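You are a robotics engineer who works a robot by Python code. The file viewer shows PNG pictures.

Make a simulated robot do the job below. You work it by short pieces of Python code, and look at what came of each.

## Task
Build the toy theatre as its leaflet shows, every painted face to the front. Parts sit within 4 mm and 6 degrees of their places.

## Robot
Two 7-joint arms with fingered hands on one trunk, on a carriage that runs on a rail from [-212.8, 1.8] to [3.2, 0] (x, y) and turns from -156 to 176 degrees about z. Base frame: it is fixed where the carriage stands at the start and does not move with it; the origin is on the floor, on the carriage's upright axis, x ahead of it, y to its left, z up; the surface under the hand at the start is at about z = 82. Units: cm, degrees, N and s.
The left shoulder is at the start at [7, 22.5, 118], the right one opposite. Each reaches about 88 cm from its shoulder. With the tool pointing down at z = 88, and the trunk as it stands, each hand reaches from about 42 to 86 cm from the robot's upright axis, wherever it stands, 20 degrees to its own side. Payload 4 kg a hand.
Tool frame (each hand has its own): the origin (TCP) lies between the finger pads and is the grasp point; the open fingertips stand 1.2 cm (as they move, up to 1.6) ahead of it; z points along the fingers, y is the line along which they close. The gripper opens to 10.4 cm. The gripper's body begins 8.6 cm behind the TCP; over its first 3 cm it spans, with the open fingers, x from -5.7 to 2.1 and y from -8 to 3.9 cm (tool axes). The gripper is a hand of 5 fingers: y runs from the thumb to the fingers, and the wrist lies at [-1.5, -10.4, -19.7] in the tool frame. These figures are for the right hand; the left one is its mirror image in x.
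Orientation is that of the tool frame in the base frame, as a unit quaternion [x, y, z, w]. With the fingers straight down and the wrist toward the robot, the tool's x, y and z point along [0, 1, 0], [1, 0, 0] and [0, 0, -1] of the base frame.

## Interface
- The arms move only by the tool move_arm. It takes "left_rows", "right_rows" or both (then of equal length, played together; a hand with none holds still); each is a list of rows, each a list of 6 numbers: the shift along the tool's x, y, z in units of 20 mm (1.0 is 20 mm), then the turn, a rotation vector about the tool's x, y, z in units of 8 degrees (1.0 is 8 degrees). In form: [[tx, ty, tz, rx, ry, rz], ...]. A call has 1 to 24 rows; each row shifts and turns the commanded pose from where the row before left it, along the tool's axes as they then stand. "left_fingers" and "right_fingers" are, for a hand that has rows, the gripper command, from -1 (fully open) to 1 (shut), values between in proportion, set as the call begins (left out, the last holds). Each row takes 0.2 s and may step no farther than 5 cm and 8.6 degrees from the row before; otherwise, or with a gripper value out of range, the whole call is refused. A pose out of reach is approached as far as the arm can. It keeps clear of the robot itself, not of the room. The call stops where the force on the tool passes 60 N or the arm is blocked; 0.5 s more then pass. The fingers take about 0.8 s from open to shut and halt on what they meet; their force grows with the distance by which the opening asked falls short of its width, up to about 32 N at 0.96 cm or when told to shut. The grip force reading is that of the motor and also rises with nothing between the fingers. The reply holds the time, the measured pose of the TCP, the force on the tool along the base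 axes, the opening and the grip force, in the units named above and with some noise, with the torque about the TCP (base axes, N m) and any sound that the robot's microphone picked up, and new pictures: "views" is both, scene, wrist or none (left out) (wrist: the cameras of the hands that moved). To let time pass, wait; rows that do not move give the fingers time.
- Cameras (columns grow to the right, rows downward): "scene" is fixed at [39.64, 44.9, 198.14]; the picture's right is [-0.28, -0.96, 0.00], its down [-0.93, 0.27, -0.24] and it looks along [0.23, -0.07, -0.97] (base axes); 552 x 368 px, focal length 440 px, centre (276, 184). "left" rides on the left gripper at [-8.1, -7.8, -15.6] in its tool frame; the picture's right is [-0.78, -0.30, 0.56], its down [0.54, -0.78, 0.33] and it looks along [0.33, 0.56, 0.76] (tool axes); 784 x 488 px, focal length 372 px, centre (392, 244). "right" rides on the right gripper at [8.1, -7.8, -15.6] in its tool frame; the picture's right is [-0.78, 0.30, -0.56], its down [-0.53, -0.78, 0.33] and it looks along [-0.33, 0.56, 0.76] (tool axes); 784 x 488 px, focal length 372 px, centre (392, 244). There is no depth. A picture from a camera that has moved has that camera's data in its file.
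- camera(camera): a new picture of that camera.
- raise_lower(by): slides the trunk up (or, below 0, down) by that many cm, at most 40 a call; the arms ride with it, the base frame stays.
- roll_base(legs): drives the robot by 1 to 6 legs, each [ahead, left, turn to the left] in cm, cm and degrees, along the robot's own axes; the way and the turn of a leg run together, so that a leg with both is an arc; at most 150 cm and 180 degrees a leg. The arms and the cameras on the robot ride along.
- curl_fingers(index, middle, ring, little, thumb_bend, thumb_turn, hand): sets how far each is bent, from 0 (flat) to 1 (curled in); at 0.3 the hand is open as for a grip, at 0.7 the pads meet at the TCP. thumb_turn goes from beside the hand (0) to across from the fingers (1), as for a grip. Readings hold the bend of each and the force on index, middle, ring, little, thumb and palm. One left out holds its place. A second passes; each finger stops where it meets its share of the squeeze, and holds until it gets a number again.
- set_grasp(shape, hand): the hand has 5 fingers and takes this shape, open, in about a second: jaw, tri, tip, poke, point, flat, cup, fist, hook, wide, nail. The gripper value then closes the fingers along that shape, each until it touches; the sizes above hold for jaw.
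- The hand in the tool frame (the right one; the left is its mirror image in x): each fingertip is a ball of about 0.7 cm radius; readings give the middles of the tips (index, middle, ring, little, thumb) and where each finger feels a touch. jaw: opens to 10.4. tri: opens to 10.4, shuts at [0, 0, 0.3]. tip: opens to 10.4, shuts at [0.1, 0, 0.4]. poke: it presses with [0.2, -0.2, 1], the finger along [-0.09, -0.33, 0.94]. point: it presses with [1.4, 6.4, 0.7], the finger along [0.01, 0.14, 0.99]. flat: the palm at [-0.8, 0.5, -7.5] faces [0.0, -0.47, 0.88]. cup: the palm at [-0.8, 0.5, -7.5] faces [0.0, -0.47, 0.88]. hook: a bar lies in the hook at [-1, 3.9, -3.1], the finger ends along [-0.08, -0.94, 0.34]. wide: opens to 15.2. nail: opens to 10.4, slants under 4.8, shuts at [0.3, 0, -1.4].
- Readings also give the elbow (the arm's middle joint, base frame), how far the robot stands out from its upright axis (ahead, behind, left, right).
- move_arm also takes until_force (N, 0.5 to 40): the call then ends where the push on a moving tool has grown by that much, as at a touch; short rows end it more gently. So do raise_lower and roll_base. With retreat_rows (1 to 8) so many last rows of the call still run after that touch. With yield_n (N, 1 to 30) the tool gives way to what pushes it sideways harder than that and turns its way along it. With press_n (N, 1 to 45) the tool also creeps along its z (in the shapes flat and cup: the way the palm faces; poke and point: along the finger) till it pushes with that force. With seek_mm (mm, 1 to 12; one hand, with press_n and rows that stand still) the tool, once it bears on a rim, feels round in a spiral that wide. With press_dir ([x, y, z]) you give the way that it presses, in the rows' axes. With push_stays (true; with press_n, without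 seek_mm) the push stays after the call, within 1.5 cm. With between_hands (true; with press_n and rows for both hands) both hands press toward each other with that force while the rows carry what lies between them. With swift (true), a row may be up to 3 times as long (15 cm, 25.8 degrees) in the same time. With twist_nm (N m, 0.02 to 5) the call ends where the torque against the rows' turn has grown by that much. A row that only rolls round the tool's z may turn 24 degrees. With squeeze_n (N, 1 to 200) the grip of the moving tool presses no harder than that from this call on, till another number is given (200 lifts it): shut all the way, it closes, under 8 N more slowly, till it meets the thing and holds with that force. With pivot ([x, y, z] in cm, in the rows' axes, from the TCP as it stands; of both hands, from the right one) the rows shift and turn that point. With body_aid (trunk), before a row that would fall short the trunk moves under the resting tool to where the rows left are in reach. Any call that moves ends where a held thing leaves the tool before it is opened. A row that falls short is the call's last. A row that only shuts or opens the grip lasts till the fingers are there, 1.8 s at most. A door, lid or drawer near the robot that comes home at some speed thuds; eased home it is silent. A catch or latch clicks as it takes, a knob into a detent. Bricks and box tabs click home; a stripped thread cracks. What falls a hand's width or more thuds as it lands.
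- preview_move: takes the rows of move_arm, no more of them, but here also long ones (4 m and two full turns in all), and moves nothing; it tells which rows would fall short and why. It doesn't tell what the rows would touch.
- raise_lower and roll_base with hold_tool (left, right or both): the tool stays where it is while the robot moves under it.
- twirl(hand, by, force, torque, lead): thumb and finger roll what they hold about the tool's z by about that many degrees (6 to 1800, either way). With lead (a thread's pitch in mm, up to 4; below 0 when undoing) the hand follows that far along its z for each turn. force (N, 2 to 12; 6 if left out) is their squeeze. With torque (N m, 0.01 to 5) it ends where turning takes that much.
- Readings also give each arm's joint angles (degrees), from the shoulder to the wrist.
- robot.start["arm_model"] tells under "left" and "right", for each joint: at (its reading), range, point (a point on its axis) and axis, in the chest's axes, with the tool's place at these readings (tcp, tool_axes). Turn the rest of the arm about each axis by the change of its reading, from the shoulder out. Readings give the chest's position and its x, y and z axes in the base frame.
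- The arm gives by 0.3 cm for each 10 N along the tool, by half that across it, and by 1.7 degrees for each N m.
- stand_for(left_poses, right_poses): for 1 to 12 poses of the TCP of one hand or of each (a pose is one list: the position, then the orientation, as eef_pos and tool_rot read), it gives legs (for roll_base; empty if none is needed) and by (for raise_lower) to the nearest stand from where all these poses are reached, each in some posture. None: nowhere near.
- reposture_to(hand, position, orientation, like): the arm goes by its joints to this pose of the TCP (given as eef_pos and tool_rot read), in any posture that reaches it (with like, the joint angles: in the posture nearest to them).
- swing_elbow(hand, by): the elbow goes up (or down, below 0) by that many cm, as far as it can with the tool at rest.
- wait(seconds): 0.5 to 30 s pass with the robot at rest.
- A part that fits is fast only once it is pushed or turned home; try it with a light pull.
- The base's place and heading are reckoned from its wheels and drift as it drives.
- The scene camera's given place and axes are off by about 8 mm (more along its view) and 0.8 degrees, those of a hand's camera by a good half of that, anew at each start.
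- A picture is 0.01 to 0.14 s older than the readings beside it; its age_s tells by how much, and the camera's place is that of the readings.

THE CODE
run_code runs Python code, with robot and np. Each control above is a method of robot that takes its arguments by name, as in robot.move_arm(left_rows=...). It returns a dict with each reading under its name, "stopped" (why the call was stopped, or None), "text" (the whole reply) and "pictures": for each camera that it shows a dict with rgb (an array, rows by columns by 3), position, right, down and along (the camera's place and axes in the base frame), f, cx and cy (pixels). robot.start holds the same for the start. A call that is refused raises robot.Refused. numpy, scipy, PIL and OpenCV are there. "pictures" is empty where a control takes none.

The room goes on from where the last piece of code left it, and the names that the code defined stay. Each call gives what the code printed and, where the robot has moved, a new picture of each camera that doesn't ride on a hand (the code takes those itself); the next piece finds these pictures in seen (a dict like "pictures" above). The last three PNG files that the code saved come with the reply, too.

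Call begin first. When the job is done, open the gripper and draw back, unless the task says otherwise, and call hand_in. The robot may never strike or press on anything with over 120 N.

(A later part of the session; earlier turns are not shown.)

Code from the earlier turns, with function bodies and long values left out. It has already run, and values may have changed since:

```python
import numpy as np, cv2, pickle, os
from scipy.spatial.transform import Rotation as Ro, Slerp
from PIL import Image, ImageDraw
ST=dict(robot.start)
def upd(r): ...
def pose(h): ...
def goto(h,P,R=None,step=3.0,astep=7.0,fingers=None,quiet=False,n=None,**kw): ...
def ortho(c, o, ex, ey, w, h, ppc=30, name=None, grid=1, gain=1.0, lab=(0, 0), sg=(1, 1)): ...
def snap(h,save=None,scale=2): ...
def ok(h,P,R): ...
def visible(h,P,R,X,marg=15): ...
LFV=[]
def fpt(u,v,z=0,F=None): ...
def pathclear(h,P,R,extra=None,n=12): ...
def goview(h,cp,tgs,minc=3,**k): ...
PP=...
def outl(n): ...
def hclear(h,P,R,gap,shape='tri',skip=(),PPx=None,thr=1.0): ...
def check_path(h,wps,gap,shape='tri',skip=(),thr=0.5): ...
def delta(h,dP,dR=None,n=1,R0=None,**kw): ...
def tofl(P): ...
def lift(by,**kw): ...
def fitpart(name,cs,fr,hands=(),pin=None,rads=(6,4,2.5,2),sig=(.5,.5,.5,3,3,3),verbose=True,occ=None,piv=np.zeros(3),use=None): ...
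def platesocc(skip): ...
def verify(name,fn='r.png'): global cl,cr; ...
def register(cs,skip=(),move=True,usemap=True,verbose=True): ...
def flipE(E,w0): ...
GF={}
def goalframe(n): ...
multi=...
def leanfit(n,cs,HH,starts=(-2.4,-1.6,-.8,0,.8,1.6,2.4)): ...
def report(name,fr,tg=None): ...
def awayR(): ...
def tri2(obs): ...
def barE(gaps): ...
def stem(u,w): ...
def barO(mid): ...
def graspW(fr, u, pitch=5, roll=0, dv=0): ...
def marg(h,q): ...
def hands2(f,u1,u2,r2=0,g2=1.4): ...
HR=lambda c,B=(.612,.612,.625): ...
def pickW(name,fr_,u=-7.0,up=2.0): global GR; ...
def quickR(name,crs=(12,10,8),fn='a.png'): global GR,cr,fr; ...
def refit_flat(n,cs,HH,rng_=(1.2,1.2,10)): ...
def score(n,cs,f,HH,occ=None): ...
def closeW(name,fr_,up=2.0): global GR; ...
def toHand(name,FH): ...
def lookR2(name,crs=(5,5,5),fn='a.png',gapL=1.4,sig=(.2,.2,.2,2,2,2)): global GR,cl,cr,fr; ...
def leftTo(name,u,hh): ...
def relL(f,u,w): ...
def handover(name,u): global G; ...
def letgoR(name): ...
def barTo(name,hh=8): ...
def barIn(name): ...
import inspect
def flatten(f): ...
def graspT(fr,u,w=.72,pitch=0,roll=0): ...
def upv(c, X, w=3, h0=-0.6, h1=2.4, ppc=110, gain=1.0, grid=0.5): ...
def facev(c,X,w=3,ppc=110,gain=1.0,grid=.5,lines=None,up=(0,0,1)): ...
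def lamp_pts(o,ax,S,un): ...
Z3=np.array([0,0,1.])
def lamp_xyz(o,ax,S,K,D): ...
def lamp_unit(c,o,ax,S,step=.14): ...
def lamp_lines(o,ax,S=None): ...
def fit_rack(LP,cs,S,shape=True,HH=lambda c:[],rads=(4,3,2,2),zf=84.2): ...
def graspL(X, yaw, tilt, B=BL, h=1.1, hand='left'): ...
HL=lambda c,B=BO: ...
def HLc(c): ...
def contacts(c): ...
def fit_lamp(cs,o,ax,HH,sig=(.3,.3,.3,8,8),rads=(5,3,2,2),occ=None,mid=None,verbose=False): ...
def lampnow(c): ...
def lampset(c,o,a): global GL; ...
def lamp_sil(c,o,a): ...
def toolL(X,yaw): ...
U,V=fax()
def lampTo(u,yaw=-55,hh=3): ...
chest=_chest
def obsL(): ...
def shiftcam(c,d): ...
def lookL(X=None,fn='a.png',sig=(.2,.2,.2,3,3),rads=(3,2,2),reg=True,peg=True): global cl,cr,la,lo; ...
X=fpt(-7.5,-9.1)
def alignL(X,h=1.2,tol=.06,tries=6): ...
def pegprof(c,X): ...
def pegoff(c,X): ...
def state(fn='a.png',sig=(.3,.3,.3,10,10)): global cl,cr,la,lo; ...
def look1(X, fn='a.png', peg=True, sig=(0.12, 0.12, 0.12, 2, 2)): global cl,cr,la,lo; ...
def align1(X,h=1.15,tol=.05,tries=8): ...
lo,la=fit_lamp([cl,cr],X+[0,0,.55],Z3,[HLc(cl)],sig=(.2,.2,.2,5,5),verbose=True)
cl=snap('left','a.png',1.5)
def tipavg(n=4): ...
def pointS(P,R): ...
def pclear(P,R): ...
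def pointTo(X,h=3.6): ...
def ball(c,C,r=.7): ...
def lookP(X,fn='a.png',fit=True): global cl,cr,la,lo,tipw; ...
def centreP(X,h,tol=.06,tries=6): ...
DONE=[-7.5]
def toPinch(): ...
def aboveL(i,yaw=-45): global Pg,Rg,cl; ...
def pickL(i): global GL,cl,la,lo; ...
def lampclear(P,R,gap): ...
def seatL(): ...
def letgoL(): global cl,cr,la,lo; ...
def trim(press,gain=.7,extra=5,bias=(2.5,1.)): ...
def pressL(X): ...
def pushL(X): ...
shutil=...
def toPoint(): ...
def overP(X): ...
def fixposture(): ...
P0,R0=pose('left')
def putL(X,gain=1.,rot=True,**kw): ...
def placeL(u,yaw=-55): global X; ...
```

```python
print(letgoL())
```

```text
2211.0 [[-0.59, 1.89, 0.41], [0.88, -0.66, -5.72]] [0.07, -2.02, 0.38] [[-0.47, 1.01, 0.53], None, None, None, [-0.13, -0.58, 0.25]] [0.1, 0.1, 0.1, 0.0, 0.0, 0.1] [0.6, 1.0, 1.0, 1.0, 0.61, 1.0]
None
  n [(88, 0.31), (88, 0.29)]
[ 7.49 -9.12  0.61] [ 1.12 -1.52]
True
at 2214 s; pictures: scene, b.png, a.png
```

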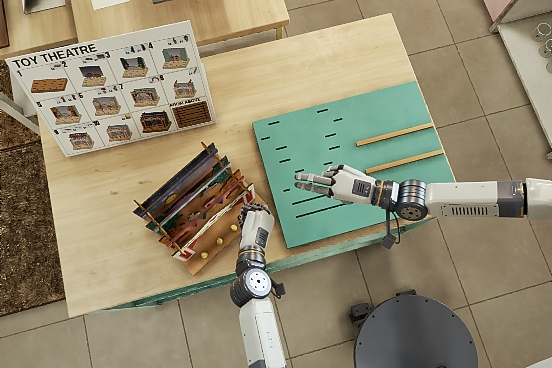

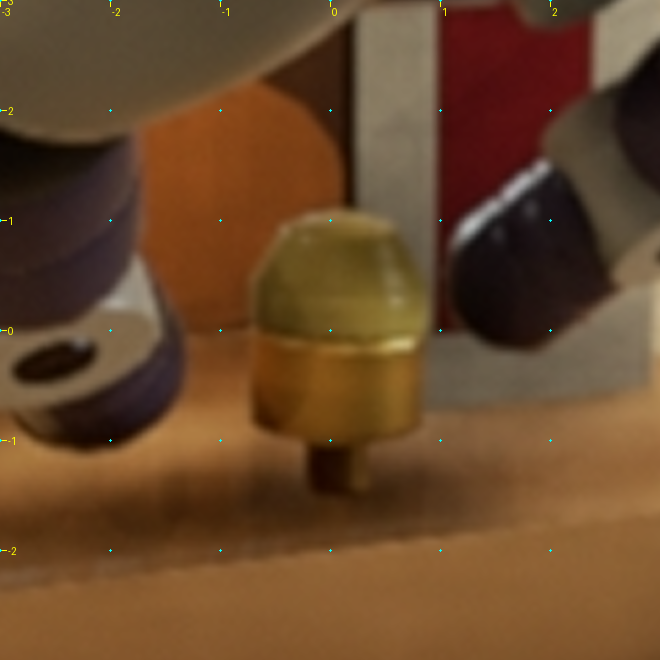

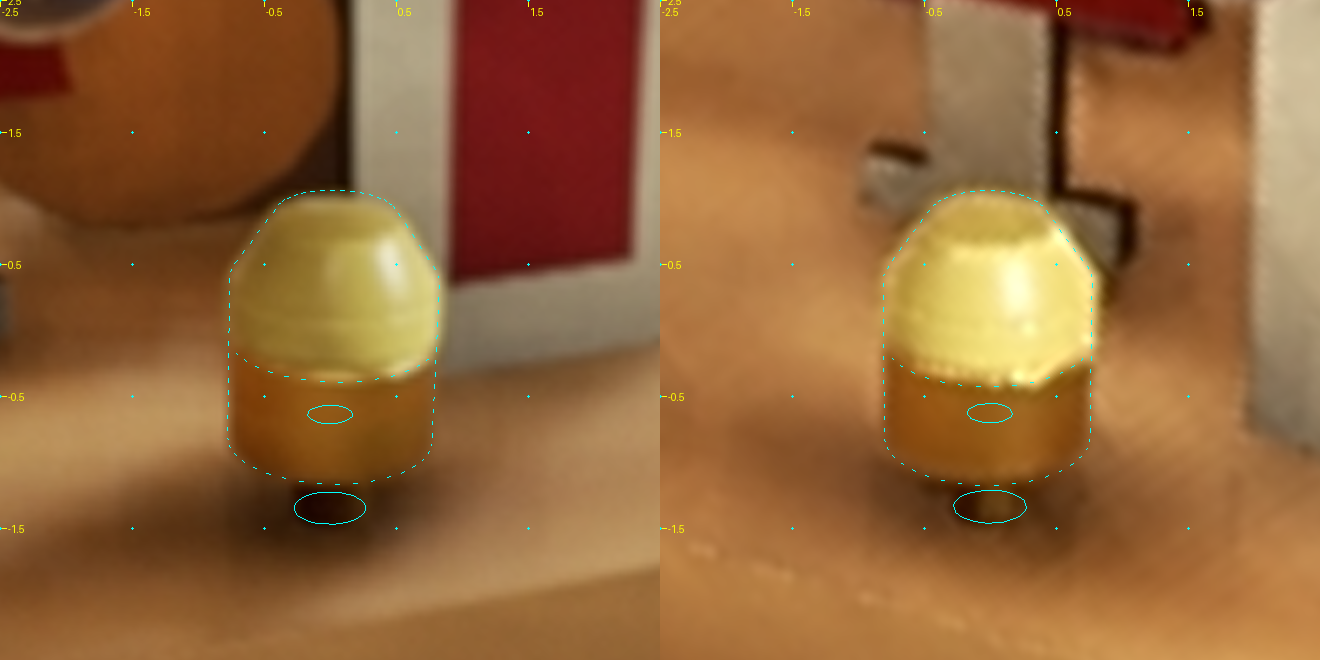

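```python
if toPoint() and fixposture() and overP(X): print(pushL(X))
```

```text
[-1.38, 6.18, 0.03] [-32.2, 121.6, -29.3, 120.1, -8.5, -24.9, 138.5]
[-32.2, 121.6, -29.3, 120.1, -8.5, -24.9, 138.5]
swung [69.7, 100.6, -104.6, 120.3, 38.5, -36.7, 63.9]
[69.3, 109.1, -99.8, 127.3, 44.3, -38.5, 58.0]
arms [-2.19  6.49]
clear 1.61
settled err [-0.08  0.01  0.02]
[69.9, 71.5, -110.6, 93.8, 34.4, -33.0, 76.8]
tip [ 7.49 -9.38  4.28] in tool [-1.38  6.18  0.03] lamp [ 7.45 -9.25  0.68] [ 4.1 -0.4] F [-0.   0.2 -0.2] [-0.47, 1.01, 0.53]
tip [ 7.5  -9.21  3.47] in tool [-1.38  6.18  0.03] lamp [ 7.53 -9.29  0.74] [ 4.9 -2.1] F [-0.   0.2  0.2] [-0.47, 1.01, 0.53]
tip [ 7.52 -9.2   3.61] in tool [-1.38  6.18  0.03] lamp [ 7.46 -9.15  0.69] [ 5.3 -3. ] F [ 0.2 -0.1 -0.3] [-0.47, 1.01, 0.53]
tip [ 7.51 -9.2   3.6 ] in tool [-1.38  6.18  0.03] lamp [ 7.43 -9.16  0.69] [ 5.3 -3.5] F [-0.1 -0.2 -0. ] [-0.47, 1.01, 0.53]
tip [ 7.43 -9.15  3.13] in tool [-1.3   6.35  0.03] lamp [ 7.45 -9.2   0.66] [2.  0.9] F [0.1 0.1 1.1] [-1.32, 6.3, 0.64]
moved [ 0.04 -0.12 -0.14] F [0.12 0.07 2.4 ] M [ 0.21 -0.12  0.02] None
tip [ 7.52 -9.36  2.97] in tool [-1.32  6.14  0.08] lamp [ 7.51 -9.2   0.59] [2.6 1.5] F [ 0.3 -0.4  4.2] [-1.24, 6.15, 0.5]
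moved [ 0.01  0.2  -0.25] F [0.29 0.42 5.02] M [ 0.36 -0.15 -0.04] None
tip [ 7.7  -9.19  2.91] in tool [-1.39  6.24 -0.08] lamp [ 7.51 -9.16  0.46] [ 5.6 -1.9] F [0.5 0.6 6.1] [-1.27, 6.23, 0.5]
moved [-0.21  0.04 -0.06] F [-0.05 -0.09  8.76] M [ 0.55 -0.21  0.01] None
tip [ 7.47 -9.11  2.56] in tool [-1.32  6.19 -0.01] lamp [ 7.4  -9.03  0.29] [ 5.9 -7.2] F [0.6 0.4 8.2] [-1.28, 6.07, 0.54]
moved [ 0.01 -0.03 -0.25] F [-1.09 -3.25 13.02] M [ 0.72 -0.37 -0.06] None
tip [ 7.64 -9.09  2.24] in tool [-1.45  6.19  0.05] lamp [ 7.4  -9.    0.02] [ 6.7 -7. ] F [-1.1 -4.1 13.3] [-1.39, 6.21, 0.43]
moved [-0.08 -0.02  0.17] F [-0.54 -2.7   7.69] M [ 0.32 -0.16 -0.06] None
tip [ 7.28 -9.    4.52] in tool [-1.29  6.28  0.03] lamp [ 7.47 -9.24  0.08] [1.9 0.6] F [-0.1  0.2 -0.2] [-1.42, 6.3, 0.47]
True
at 2260 s; pictures: scene, a.png, b.png, c.png
```

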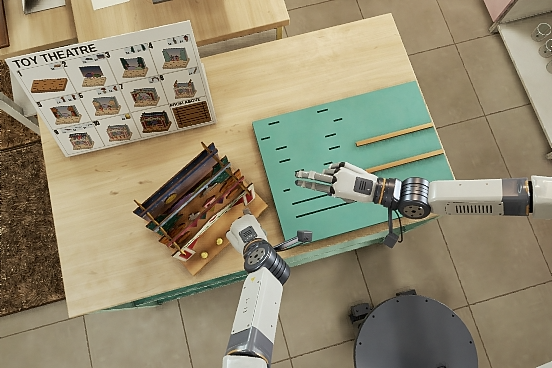

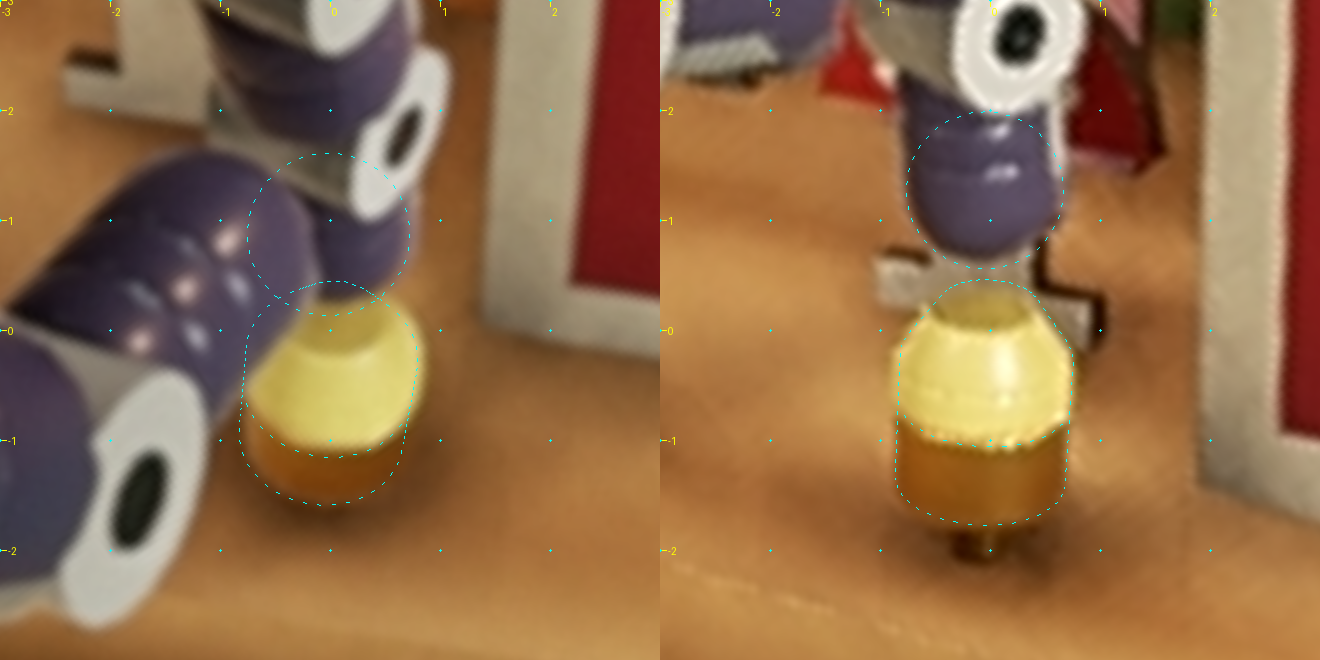

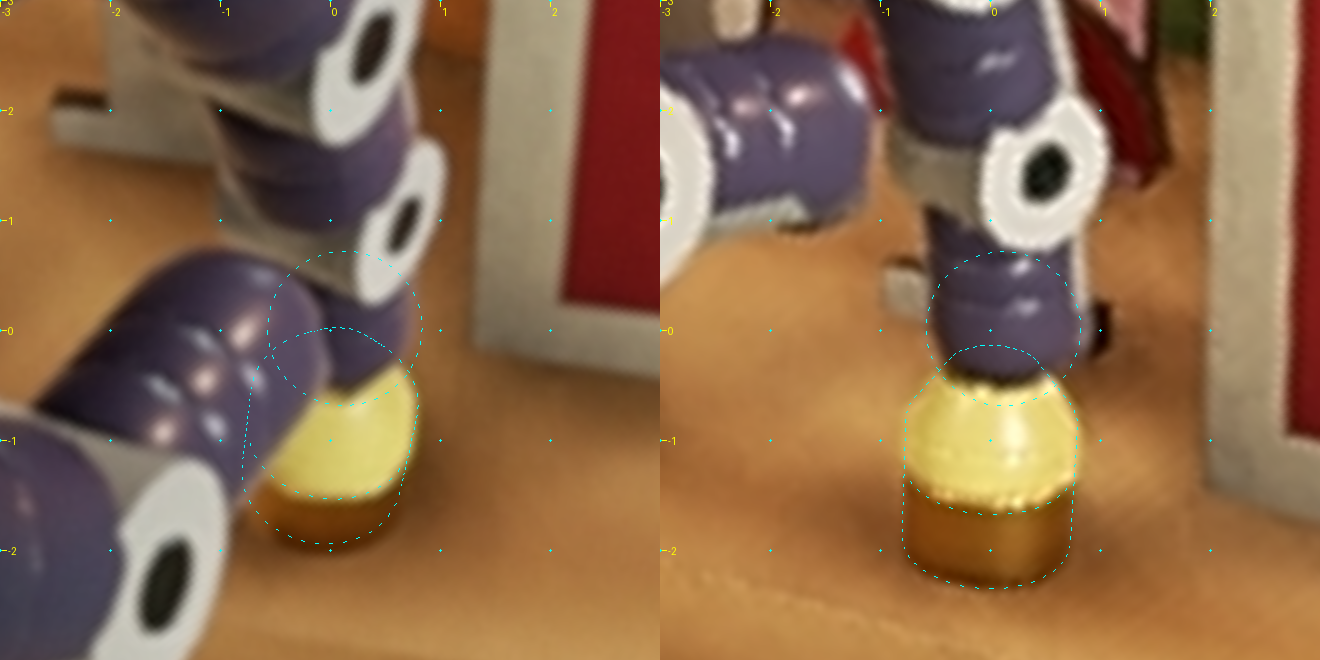

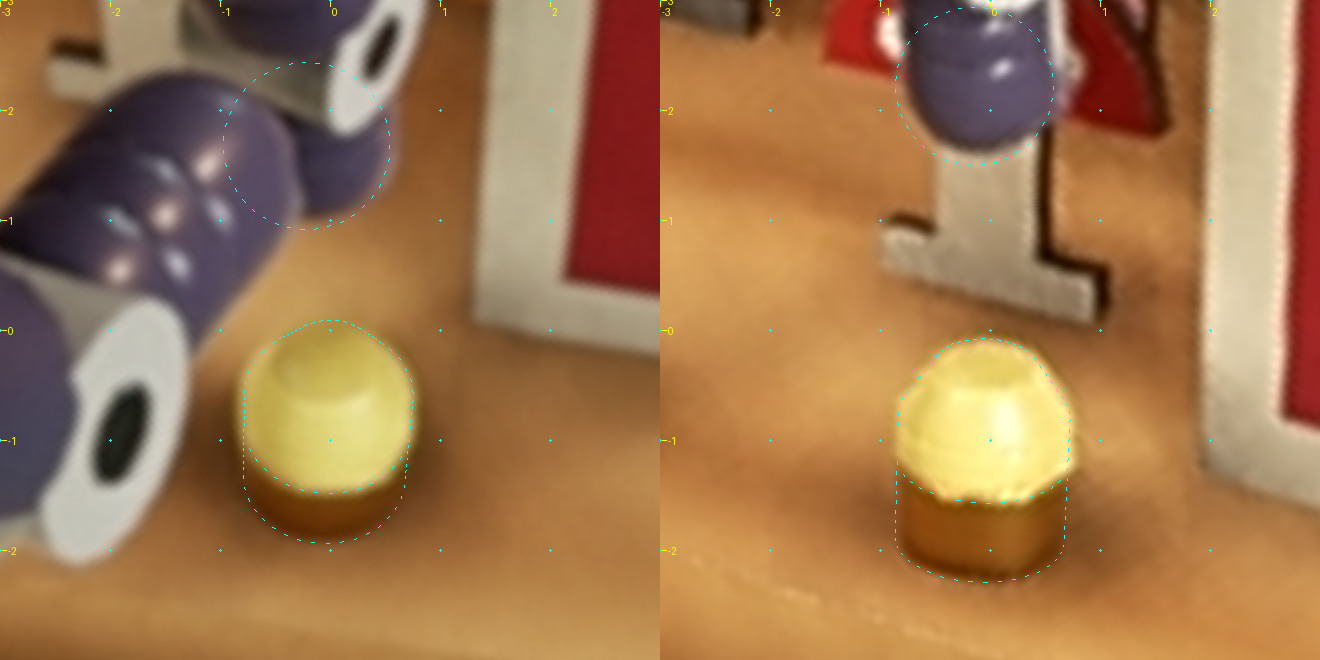

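```python
DONE.append(7.5)
P0,R0=pose('left');goto('left',P0-V*6+[0,0,6],R0,step=1.5,quiet=True)
upd(robot.wait(seconds=.5));FV=[snap('right')]
awayR();toPinch();lift(134.7-chest()[0][2])
P,R=graspL(fpt(-4,-22,2.5),-62,45)
for Pw,Rw in((np.array([40,50,100.]),graspL(X,-25,25)[1]),(P,R)):
    pc=pathclear('left',Pw,Rw,None);print(pc)
    if pc.min()>1.5 and ok('left',Pw,Rw): goto('left',Pw,Rw,step=2,astep=5,quiet=True)
upd(robot.wait(seconds=.5));cl=snap('left');register([cl],verbose=True);FV.append(cl);print(tofl(cl['position']))
ortho(cl,fpt(-14,-9.1,4),U,-Z3,28,7.5,52,'a.png',lab=(-14,4),sg=(1,-1))
Image.fromarray(np.rot90(cl['rgb'],-1)).resize((976,1568),Image.BICUBIC).save('b.png')
for u in DONE:
    o,a=fit_lamp(FV,fpt(u,-9.1),Z3,[],sig=(.2,.2,.2,4,4));print(u,tofl(o),np.degrees([a@U,a@V]).round(1))
print(type(LFV),len(LFV))
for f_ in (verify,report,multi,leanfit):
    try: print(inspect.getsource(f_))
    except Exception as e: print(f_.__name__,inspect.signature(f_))
```

```text
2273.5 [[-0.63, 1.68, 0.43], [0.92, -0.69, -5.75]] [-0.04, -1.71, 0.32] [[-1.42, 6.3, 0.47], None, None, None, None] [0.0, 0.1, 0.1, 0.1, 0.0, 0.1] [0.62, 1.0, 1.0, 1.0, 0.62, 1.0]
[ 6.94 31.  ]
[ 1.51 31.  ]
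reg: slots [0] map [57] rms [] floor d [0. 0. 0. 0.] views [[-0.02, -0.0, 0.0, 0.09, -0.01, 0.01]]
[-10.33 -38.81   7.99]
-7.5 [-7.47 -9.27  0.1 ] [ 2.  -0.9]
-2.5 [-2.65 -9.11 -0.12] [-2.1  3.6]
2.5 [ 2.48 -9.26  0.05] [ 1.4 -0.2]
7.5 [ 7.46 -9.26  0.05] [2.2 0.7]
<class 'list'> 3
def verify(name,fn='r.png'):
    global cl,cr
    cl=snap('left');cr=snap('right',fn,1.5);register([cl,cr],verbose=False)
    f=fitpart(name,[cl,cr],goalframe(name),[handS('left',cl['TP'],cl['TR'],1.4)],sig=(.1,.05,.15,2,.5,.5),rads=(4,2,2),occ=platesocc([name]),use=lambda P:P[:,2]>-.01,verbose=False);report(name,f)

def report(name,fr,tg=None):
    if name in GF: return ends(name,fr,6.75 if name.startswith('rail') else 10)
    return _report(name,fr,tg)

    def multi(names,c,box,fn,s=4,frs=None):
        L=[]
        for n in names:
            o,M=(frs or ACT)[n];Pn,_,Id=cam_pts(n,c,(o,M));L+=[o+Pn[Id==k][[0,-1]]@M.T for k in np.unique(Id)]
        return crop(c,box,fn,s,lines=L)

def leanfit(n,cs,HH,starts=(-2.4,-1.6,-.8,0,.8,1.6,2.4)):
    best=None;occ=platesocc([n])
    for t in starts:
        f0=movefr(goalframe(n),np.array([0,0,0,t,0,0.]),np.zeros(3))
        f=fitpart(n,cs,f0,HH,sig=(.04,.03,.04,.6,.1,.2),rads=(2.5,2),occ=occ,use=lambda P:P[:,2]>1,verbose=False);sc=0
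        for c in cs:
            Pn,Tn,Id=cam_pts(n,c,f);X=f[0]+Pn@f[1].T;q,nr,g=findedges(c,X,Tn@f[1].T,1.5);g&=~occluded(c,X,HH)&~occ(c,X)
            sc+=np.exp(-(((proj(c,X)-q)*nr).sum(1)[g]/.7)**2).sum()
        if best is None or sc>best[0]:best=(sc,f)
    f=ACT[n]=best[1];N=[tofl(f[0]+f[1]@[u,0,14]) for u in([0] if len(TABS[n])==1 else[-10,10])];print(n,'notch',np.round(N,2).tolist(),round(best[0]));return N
at 2280 s; pictures: scene, a.png, b.png
```

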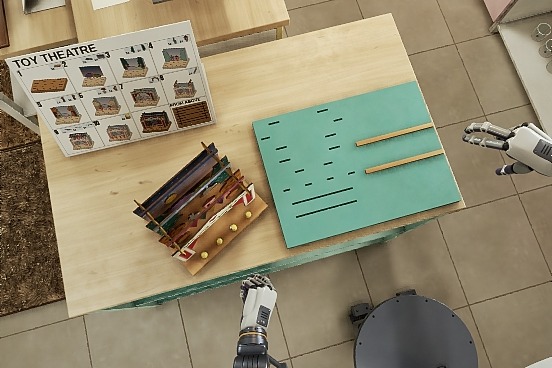

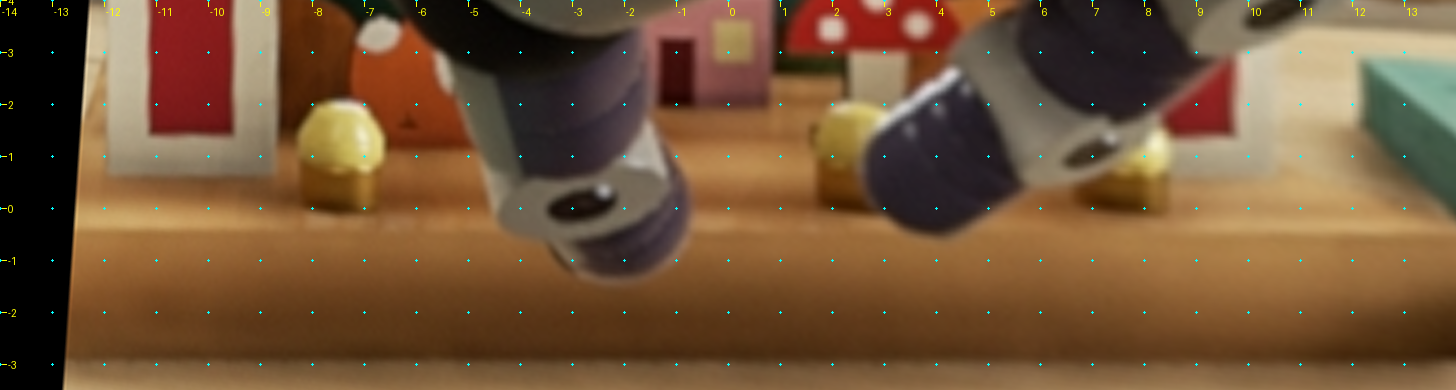

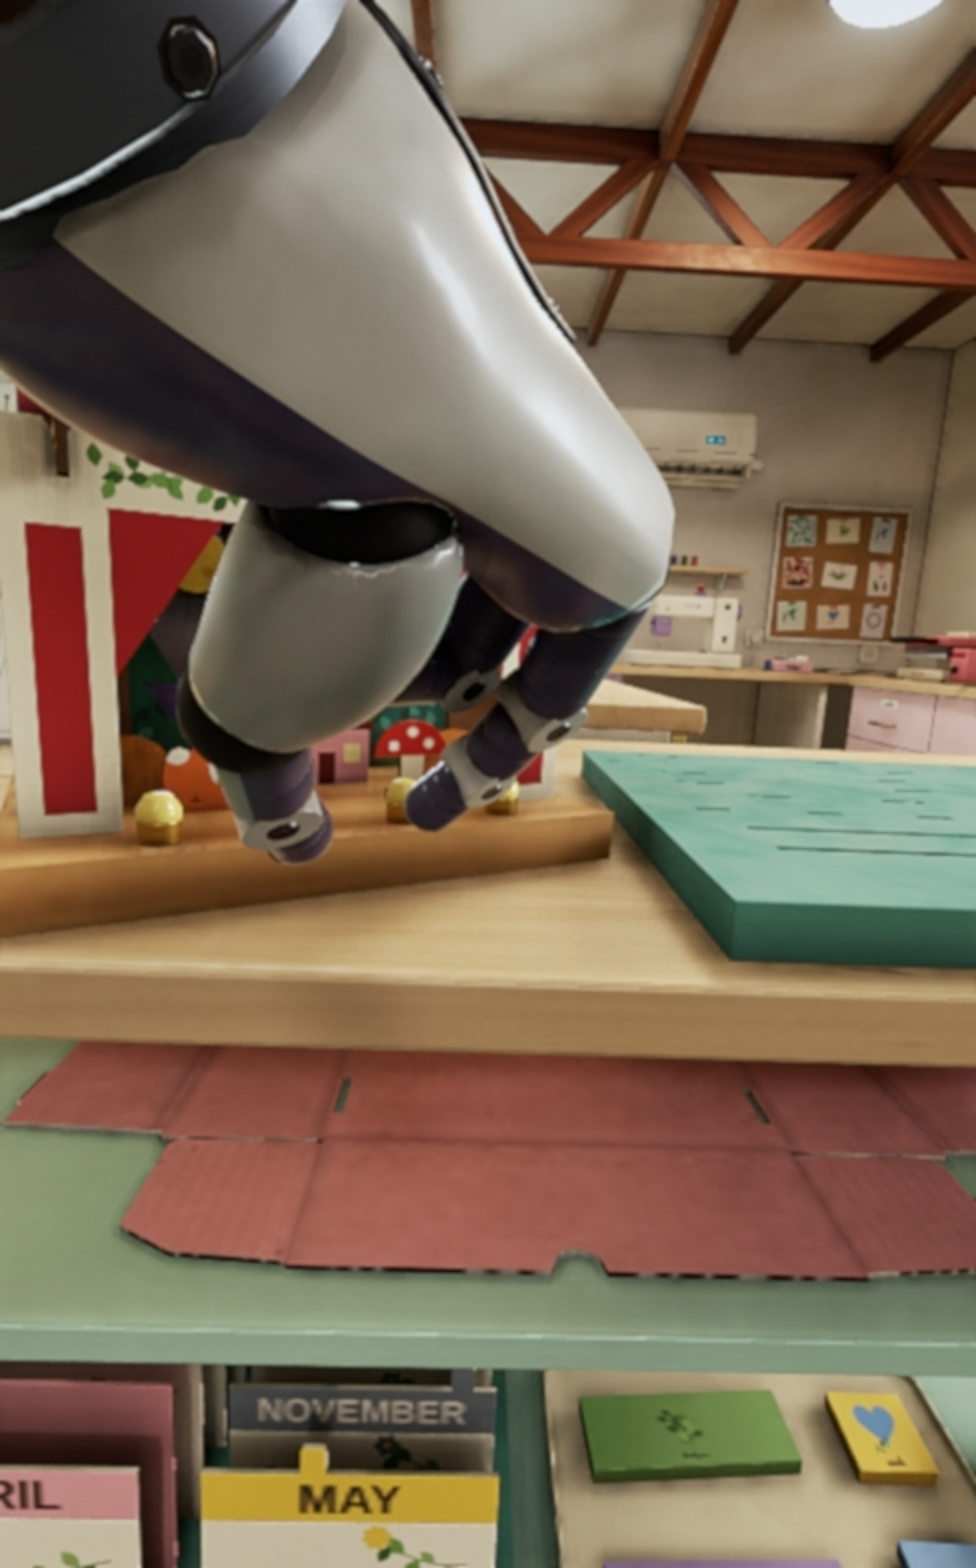

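```python
FV=FV[:1]
TGF=[fpt(-12,-9,0),fpt(12,-9,0),fpt(-12,-7,16),fpt(12,-7,16)]
if goview('left',fpt(0,-40,8),TGF,minc=4,jit=2):
    upd(robot.wait(seconds=.5));cl=snap('left');register([cl],verbose=True);FV.append(cl);print(tofl(cl['position']))
    ortho(cl,fpt(-14,-9.1,19),U,-Z3,28,22,50,'a.png',lab=(-14,19),sg=(1,-1))
if goview('left',fpt(8,-34,27),TGF+[fpt(12,8,17),fpt(-12,8,17)],minc=4,jit=2):
    upd(robot.wait(seconds=.5));cl=snap('left');register([cl],verbose=True);FV.append(cl);print(tofl(cl['position']))
    Image.fromarray(facev(cl,fpt(0,-2,8),w=34,ppc=30,grid=0)).save('b.png')
print([ (c['h'],c['position']) for c in LFV])
```

```text
views 71 56
path [ 2.57 31.  ]
path [ 2.61 31.  ]
path [ 2.71 31.  ]
path [ 2.46 31.  ]
path [ 2.45 31.  ]
path [ 2.46 31.  ]
path [ 2.71 31.  ]
path [ 2.64 31.  ]
no view
views 84 60
left at [ 51.67  48.42 108.04] err [-0.09 -0.29 -0.01] aerr 0.4 F [0.5, 0.5, 0.9] gap 1.99 stop None
reg: slots [0] map [126] rms [] floor d [0. 0. 0. 0.] views [[-0.04, 0.07, 0.0, -0.03, -0.01, 0.01]]
[  7.96 -32.51  26.08]
[('right', array([ 61.66,  62.94, 104.27])), ('right', array([ 69.88,  56.92, 110.42])), ('right', array([66.83, 60.58, 98.71]))]
at 2282 s; pictures: scene, b.png
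```

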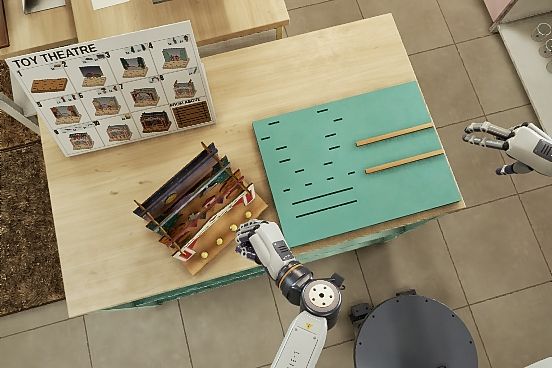

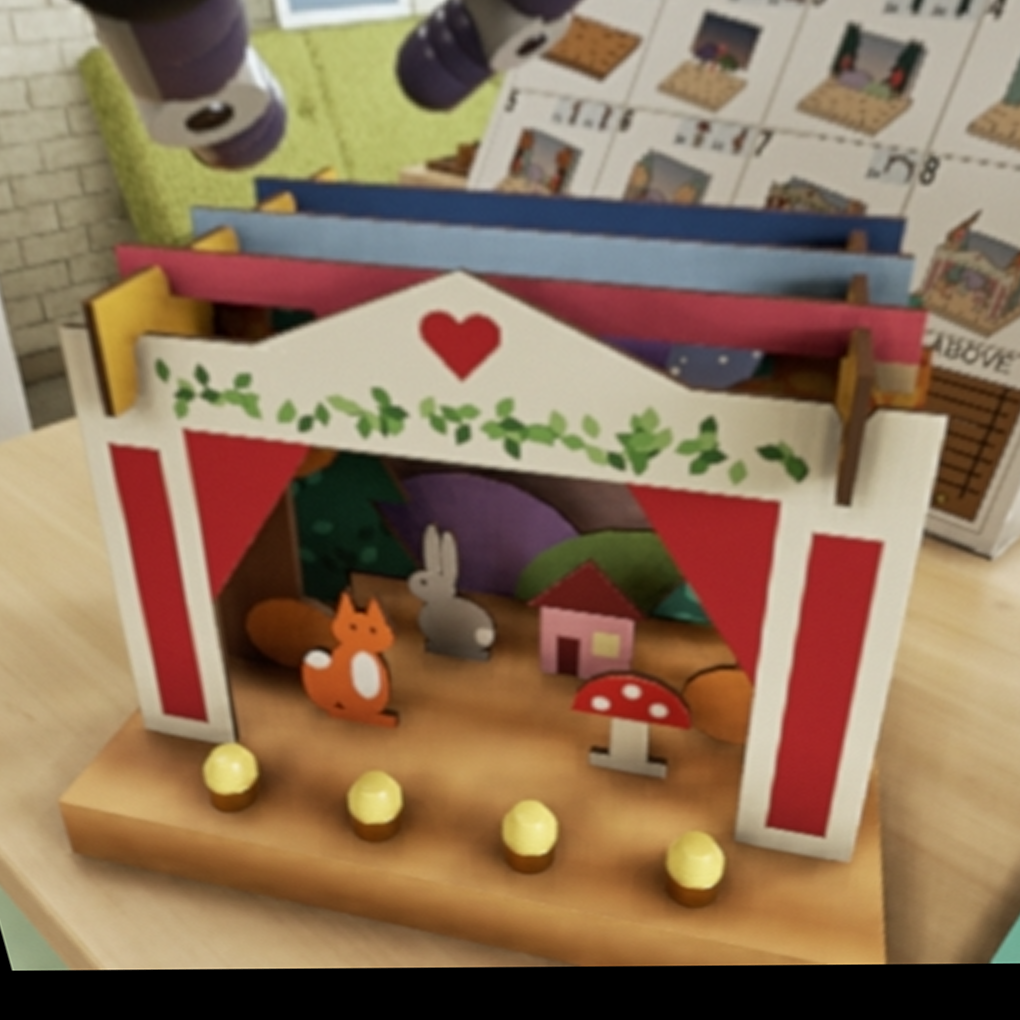

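```python
if goview('left',fpt(0,-42,8),TGF,minc=4,jit=2):
    upd(robot.wait(seconds=.5));cl=snap('left');register([cl],verbose=True);FV.append(cl);print(tofl(cl['position']))
    ortho(cl,fpt(-14,-9.1,19),U,-Z3,28,22,50,'a.png',lab=(-14,19),sg=(1,-1))
Image.fromarray(LFV[2]['rgb']).resize((1568,976),Image.LANCZOS).save('b.png')
Image.fromarray(LFV[0]['rgb']).resize((1568,976),Image.LANCZOS).save('c.png')
```

```text
views 114 60
left at [41.64 48.64 98.04] err [-0.13  0.28 -0.02] aerr 0.6 F [-0.6, -0.4, -0.1] gap 1.99 stop None
reg: slots [0] map [22] rms [] floor d [0. 0. 0. 0.] views [[-0.02, -0.02, -0.01, -0.05, -0.01, -0.1]]
[  1.89 -41.52  10.04]
at 2284 s; pictures: scene, a.png, b.png, c.png
```

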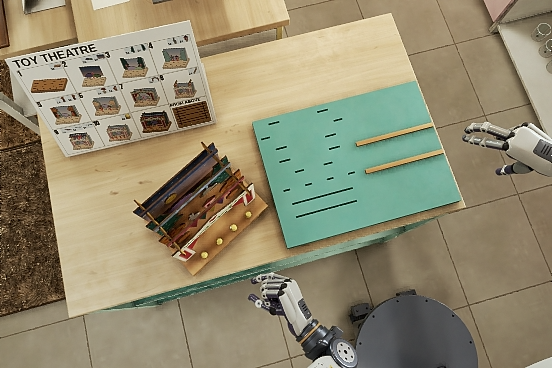

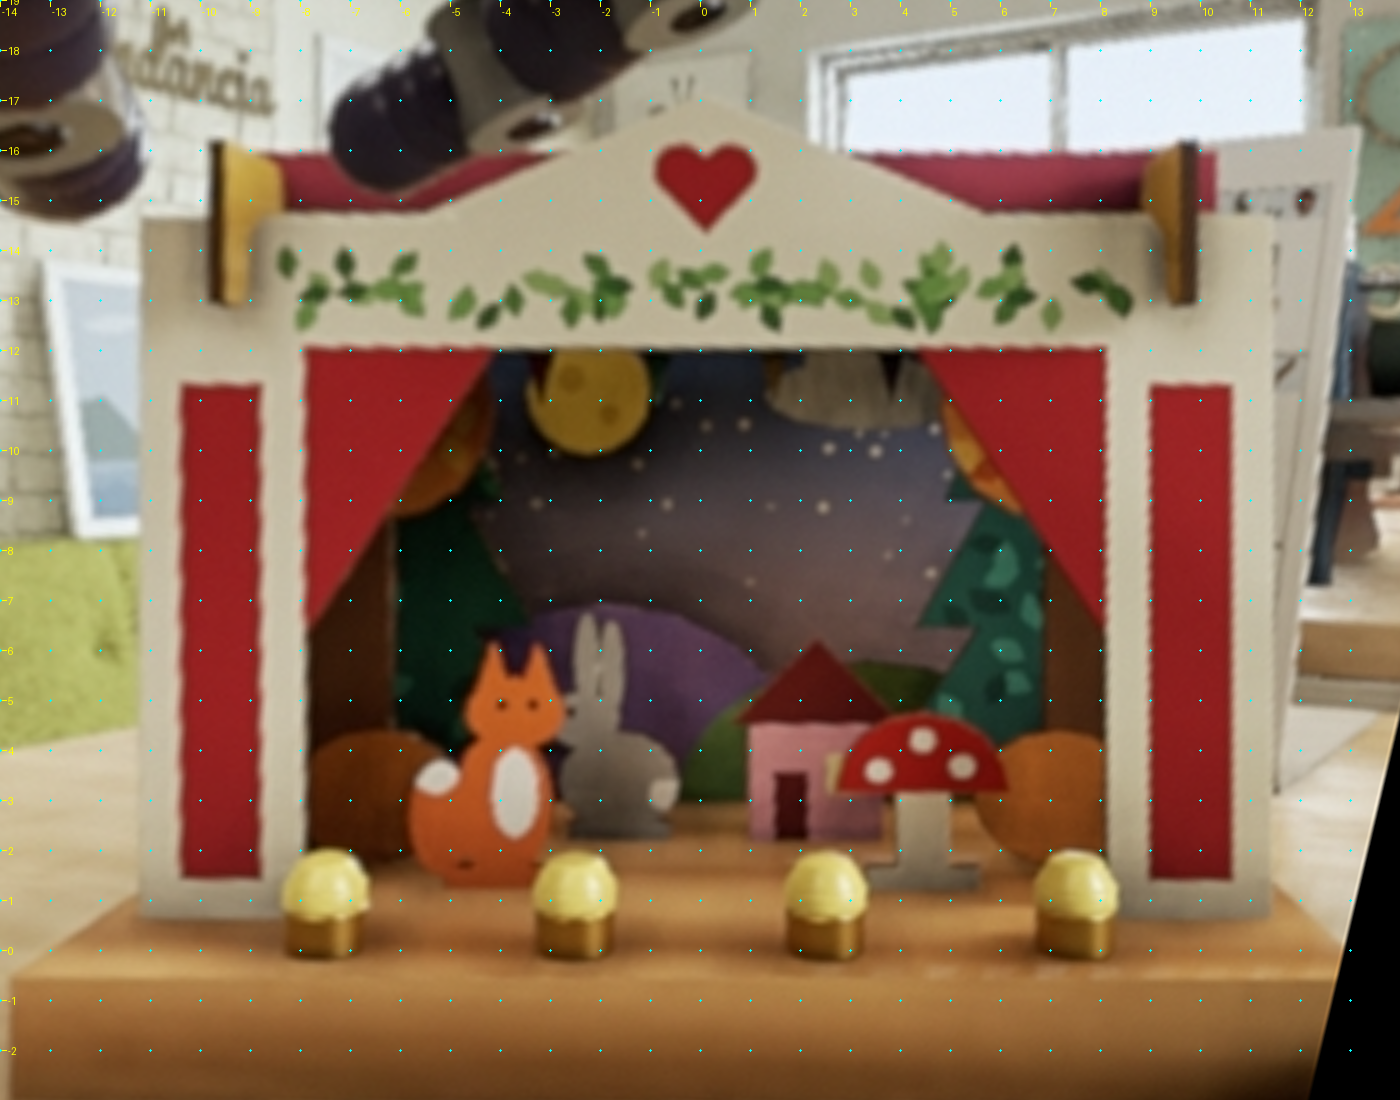

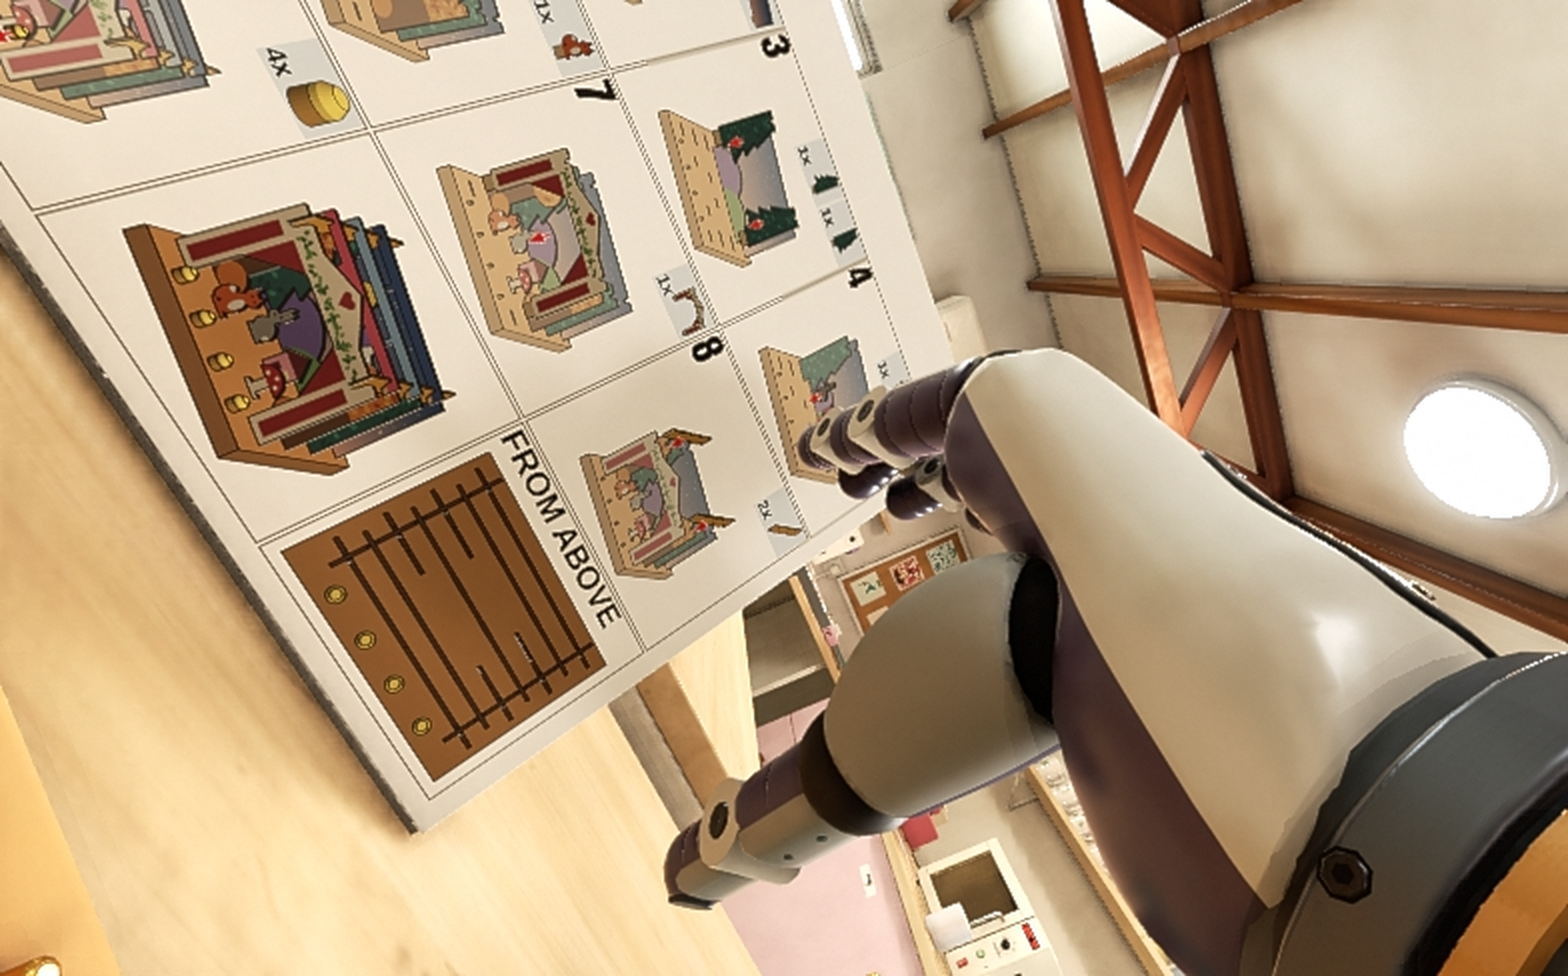

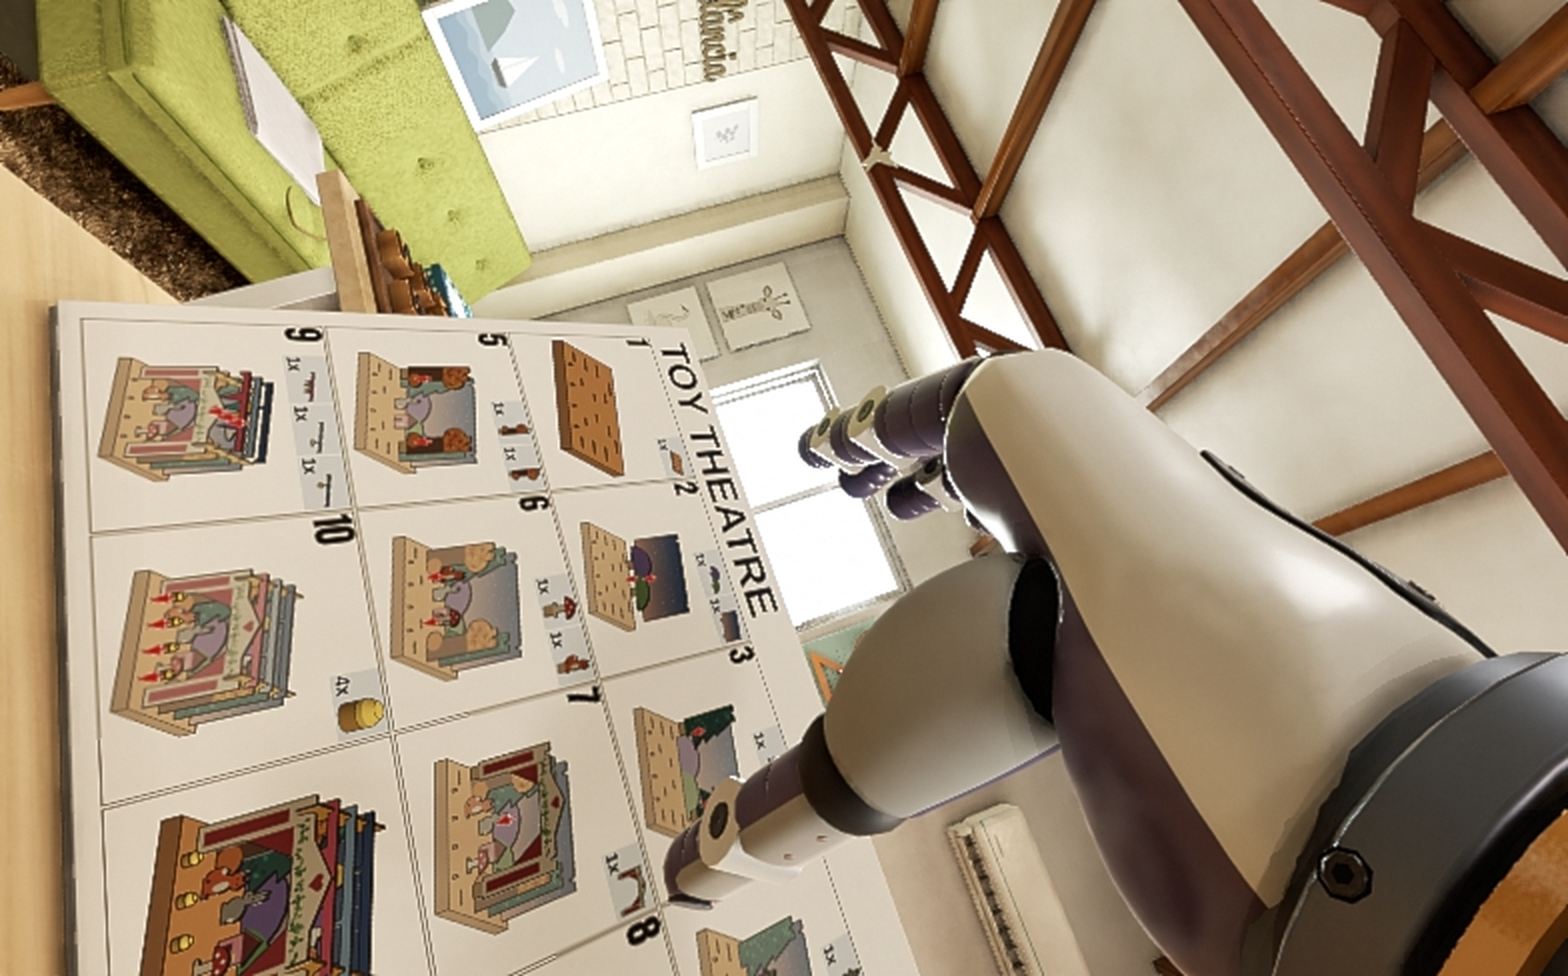

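```python
TGT=[fpt(-12,-8,16),fpt(12,-8,16),fpt(-12,8,16),fpt(12,8,16)]
goto('left',pose('left')[0]+[-2,0,14],pose('left')[1],quiet=True)
for cpf in((2,-14,46),):
    if goview('left',fpt(*cpf),TGT,minc=4,jit=2.5):
        upd(robot.wait(seconds=.5));cl=snap('left');register([cl],verbose=True);FV.append(cl);print(tofl(cl['position']))
        Image.fromarray(facev(cl,fpt(0,0,12),w=30,ppc=34,grid=0,up=V)).save('a.png')
if obsL():
    upd(robot.wait(seconds=.5));cr=snap('right');register([cr],verbose=True);FV.append(cr)
    Image.fromarray(facev(cr,fpt(2,-1,8),w=34,ppc=30,grid=0)).save('b.png')
for n in PP:
    g=goalframe(n);use=(lambda P:P[:,2]>-.01) if n not in GF else None;occ0=platesocc([n])
    def occ(c,X): return occ0(c,X)|(~visible(c['h'],c['TP'],c['TR'],X)[0])
    f=fitpart(n,FV[1:],g,[],sig=(.15,.15,.15,2,1,1),rads=(2.5,2),occ=occ,use=use,verbose=False)
    O=np.array(outl(n));Pn=np.c_[O[:,0],np.zeros(len(O)),O[:,1]];dev=np.linalg.norm((f[0]+Pn@f[1].T)-(g[0]+Pn@g[1].T),axis=1).max()
    print('%-7s'%n,'offset mm',(10*(tofl(f[0])-tofl(g[0]))).round(1),'deg',Ro.from_matrix(g[1].T@f[1]).as_rotvec(degrees=True).round(1),'worst corner mm %.1f'%(10*dev))
for u in DONE:
    o,a=fit_lamp([FV[1],FV[2],FV[-1]],fpt(u,-9.1),Z3,[],sig=(.2,.2,.2,4,4));print('lamp',u,(10*(tofl(o)-[u,-9.1,0])).round(1),np.degrees([a@U,a@V]).round(1))
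```

```text
views 211 60
left at [ 63.98  57.33 119.31] err [ 0.14 -0.   -0.11] aerr 0.1 F [0.2, -0.2, 0.0] gap 1.99 stop None
reg: slots [0] map [183] rms [] floor d [0. 0. 0. 0.] views [[-0.03, -0.09, -0.02, 0.02, -0.0, 0.0]]
[  1.39 -14.88  46.26]
[61.3, -6.8, -107.8, 55.4, 102.1, 21.6, -32.1]
reg: slots [0] map [23] rms [] floor d [0. 0. 0. 0.] views [[-0.01, -0.03, -0.03, -0.04, 0.0, 0.01]]
back    offset mm [ 1.4  0.6 -1. ] deg [-0.1 -0.5 -0.5] worst corner mm 2.9
firL    offset mm [-0.5  0.7 -0.9] deg [-0.2  0.2  0.8] worst corner mm 2.0
firR    offset mm [ 0.5 -0.1  0.2] deg [ 0.  -0.4 -1. ] worst corner mm 1.0
treeL   offset mm [0.  0.2 0.1] deg [-0.1 -0.   0.3] worst corner mm 0.7
treeR   offset mm [ 0.3  0.3 -0.2] deg [0.  0.1 0.5] worst corner mm 0.7
hill    offset mm [-0.   0.8 -0.3] deg [0.  0.1 0.5] worst corner mm 1.6
rabbit  offset mm [ 0.2 -0.5  0.2] deg [ 2.3 -0.2 -1.8] worst corner mm 2.6
mush    offset mm [ 0.1 -0.2  0.1] deg [-0.  -0.3 -0.5] worst corner mm 0.4
house   offset mm [ 0.3  0.4 -0.5] deg [-0.1  0.1 -0.2] worst corner mm 0.8
fox     offset mm [0.2 0.1 0.1] deg [ 0.3 -0.1  0.5] worst corner mm 0.3
arch    offset mm [-0.2 -0.1 -0.3] deg [-0.2 -0.  -0.1] worst corner mm 0.6
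rail1   offset mm [0.3 0.6 0.3] deg [-0.4 -0.2 -0.2] worst corner mm 1.1
rail2   offset mm [-0.4  0.3  0.7] deg [-0.  -0.5  0. ] worst corner mm 1.5
moon    offset mm [ 0.5  0.7 -0.3] deg [-0.5 -0.  -0.3] worst corner mm 1.6
cloud   offset mm [ 0.4  0.5 -0.3] deg [-0.5 -0.1 -0. ] worst corner mm 0.9
bunt    offset mm [0.7 0.  0.1] deg [ 0.3 -0.1 -0.2] worst corner mm 0.9
lamp -7.5 [-0.2 -0.5  0.2] [ 2.6 -0.3]
lamp -2.5 [-0.2 -0.7 -0.1] [1.3 1. ]
lamp 2.5 [-0.1 -0.4 -0.1] [1.1 0. ]
lamp 7.5 [-0.  -0.5 -0. ] [1.1 0.7]
at 2294 s; pictures: scene, a.png, b.png
```

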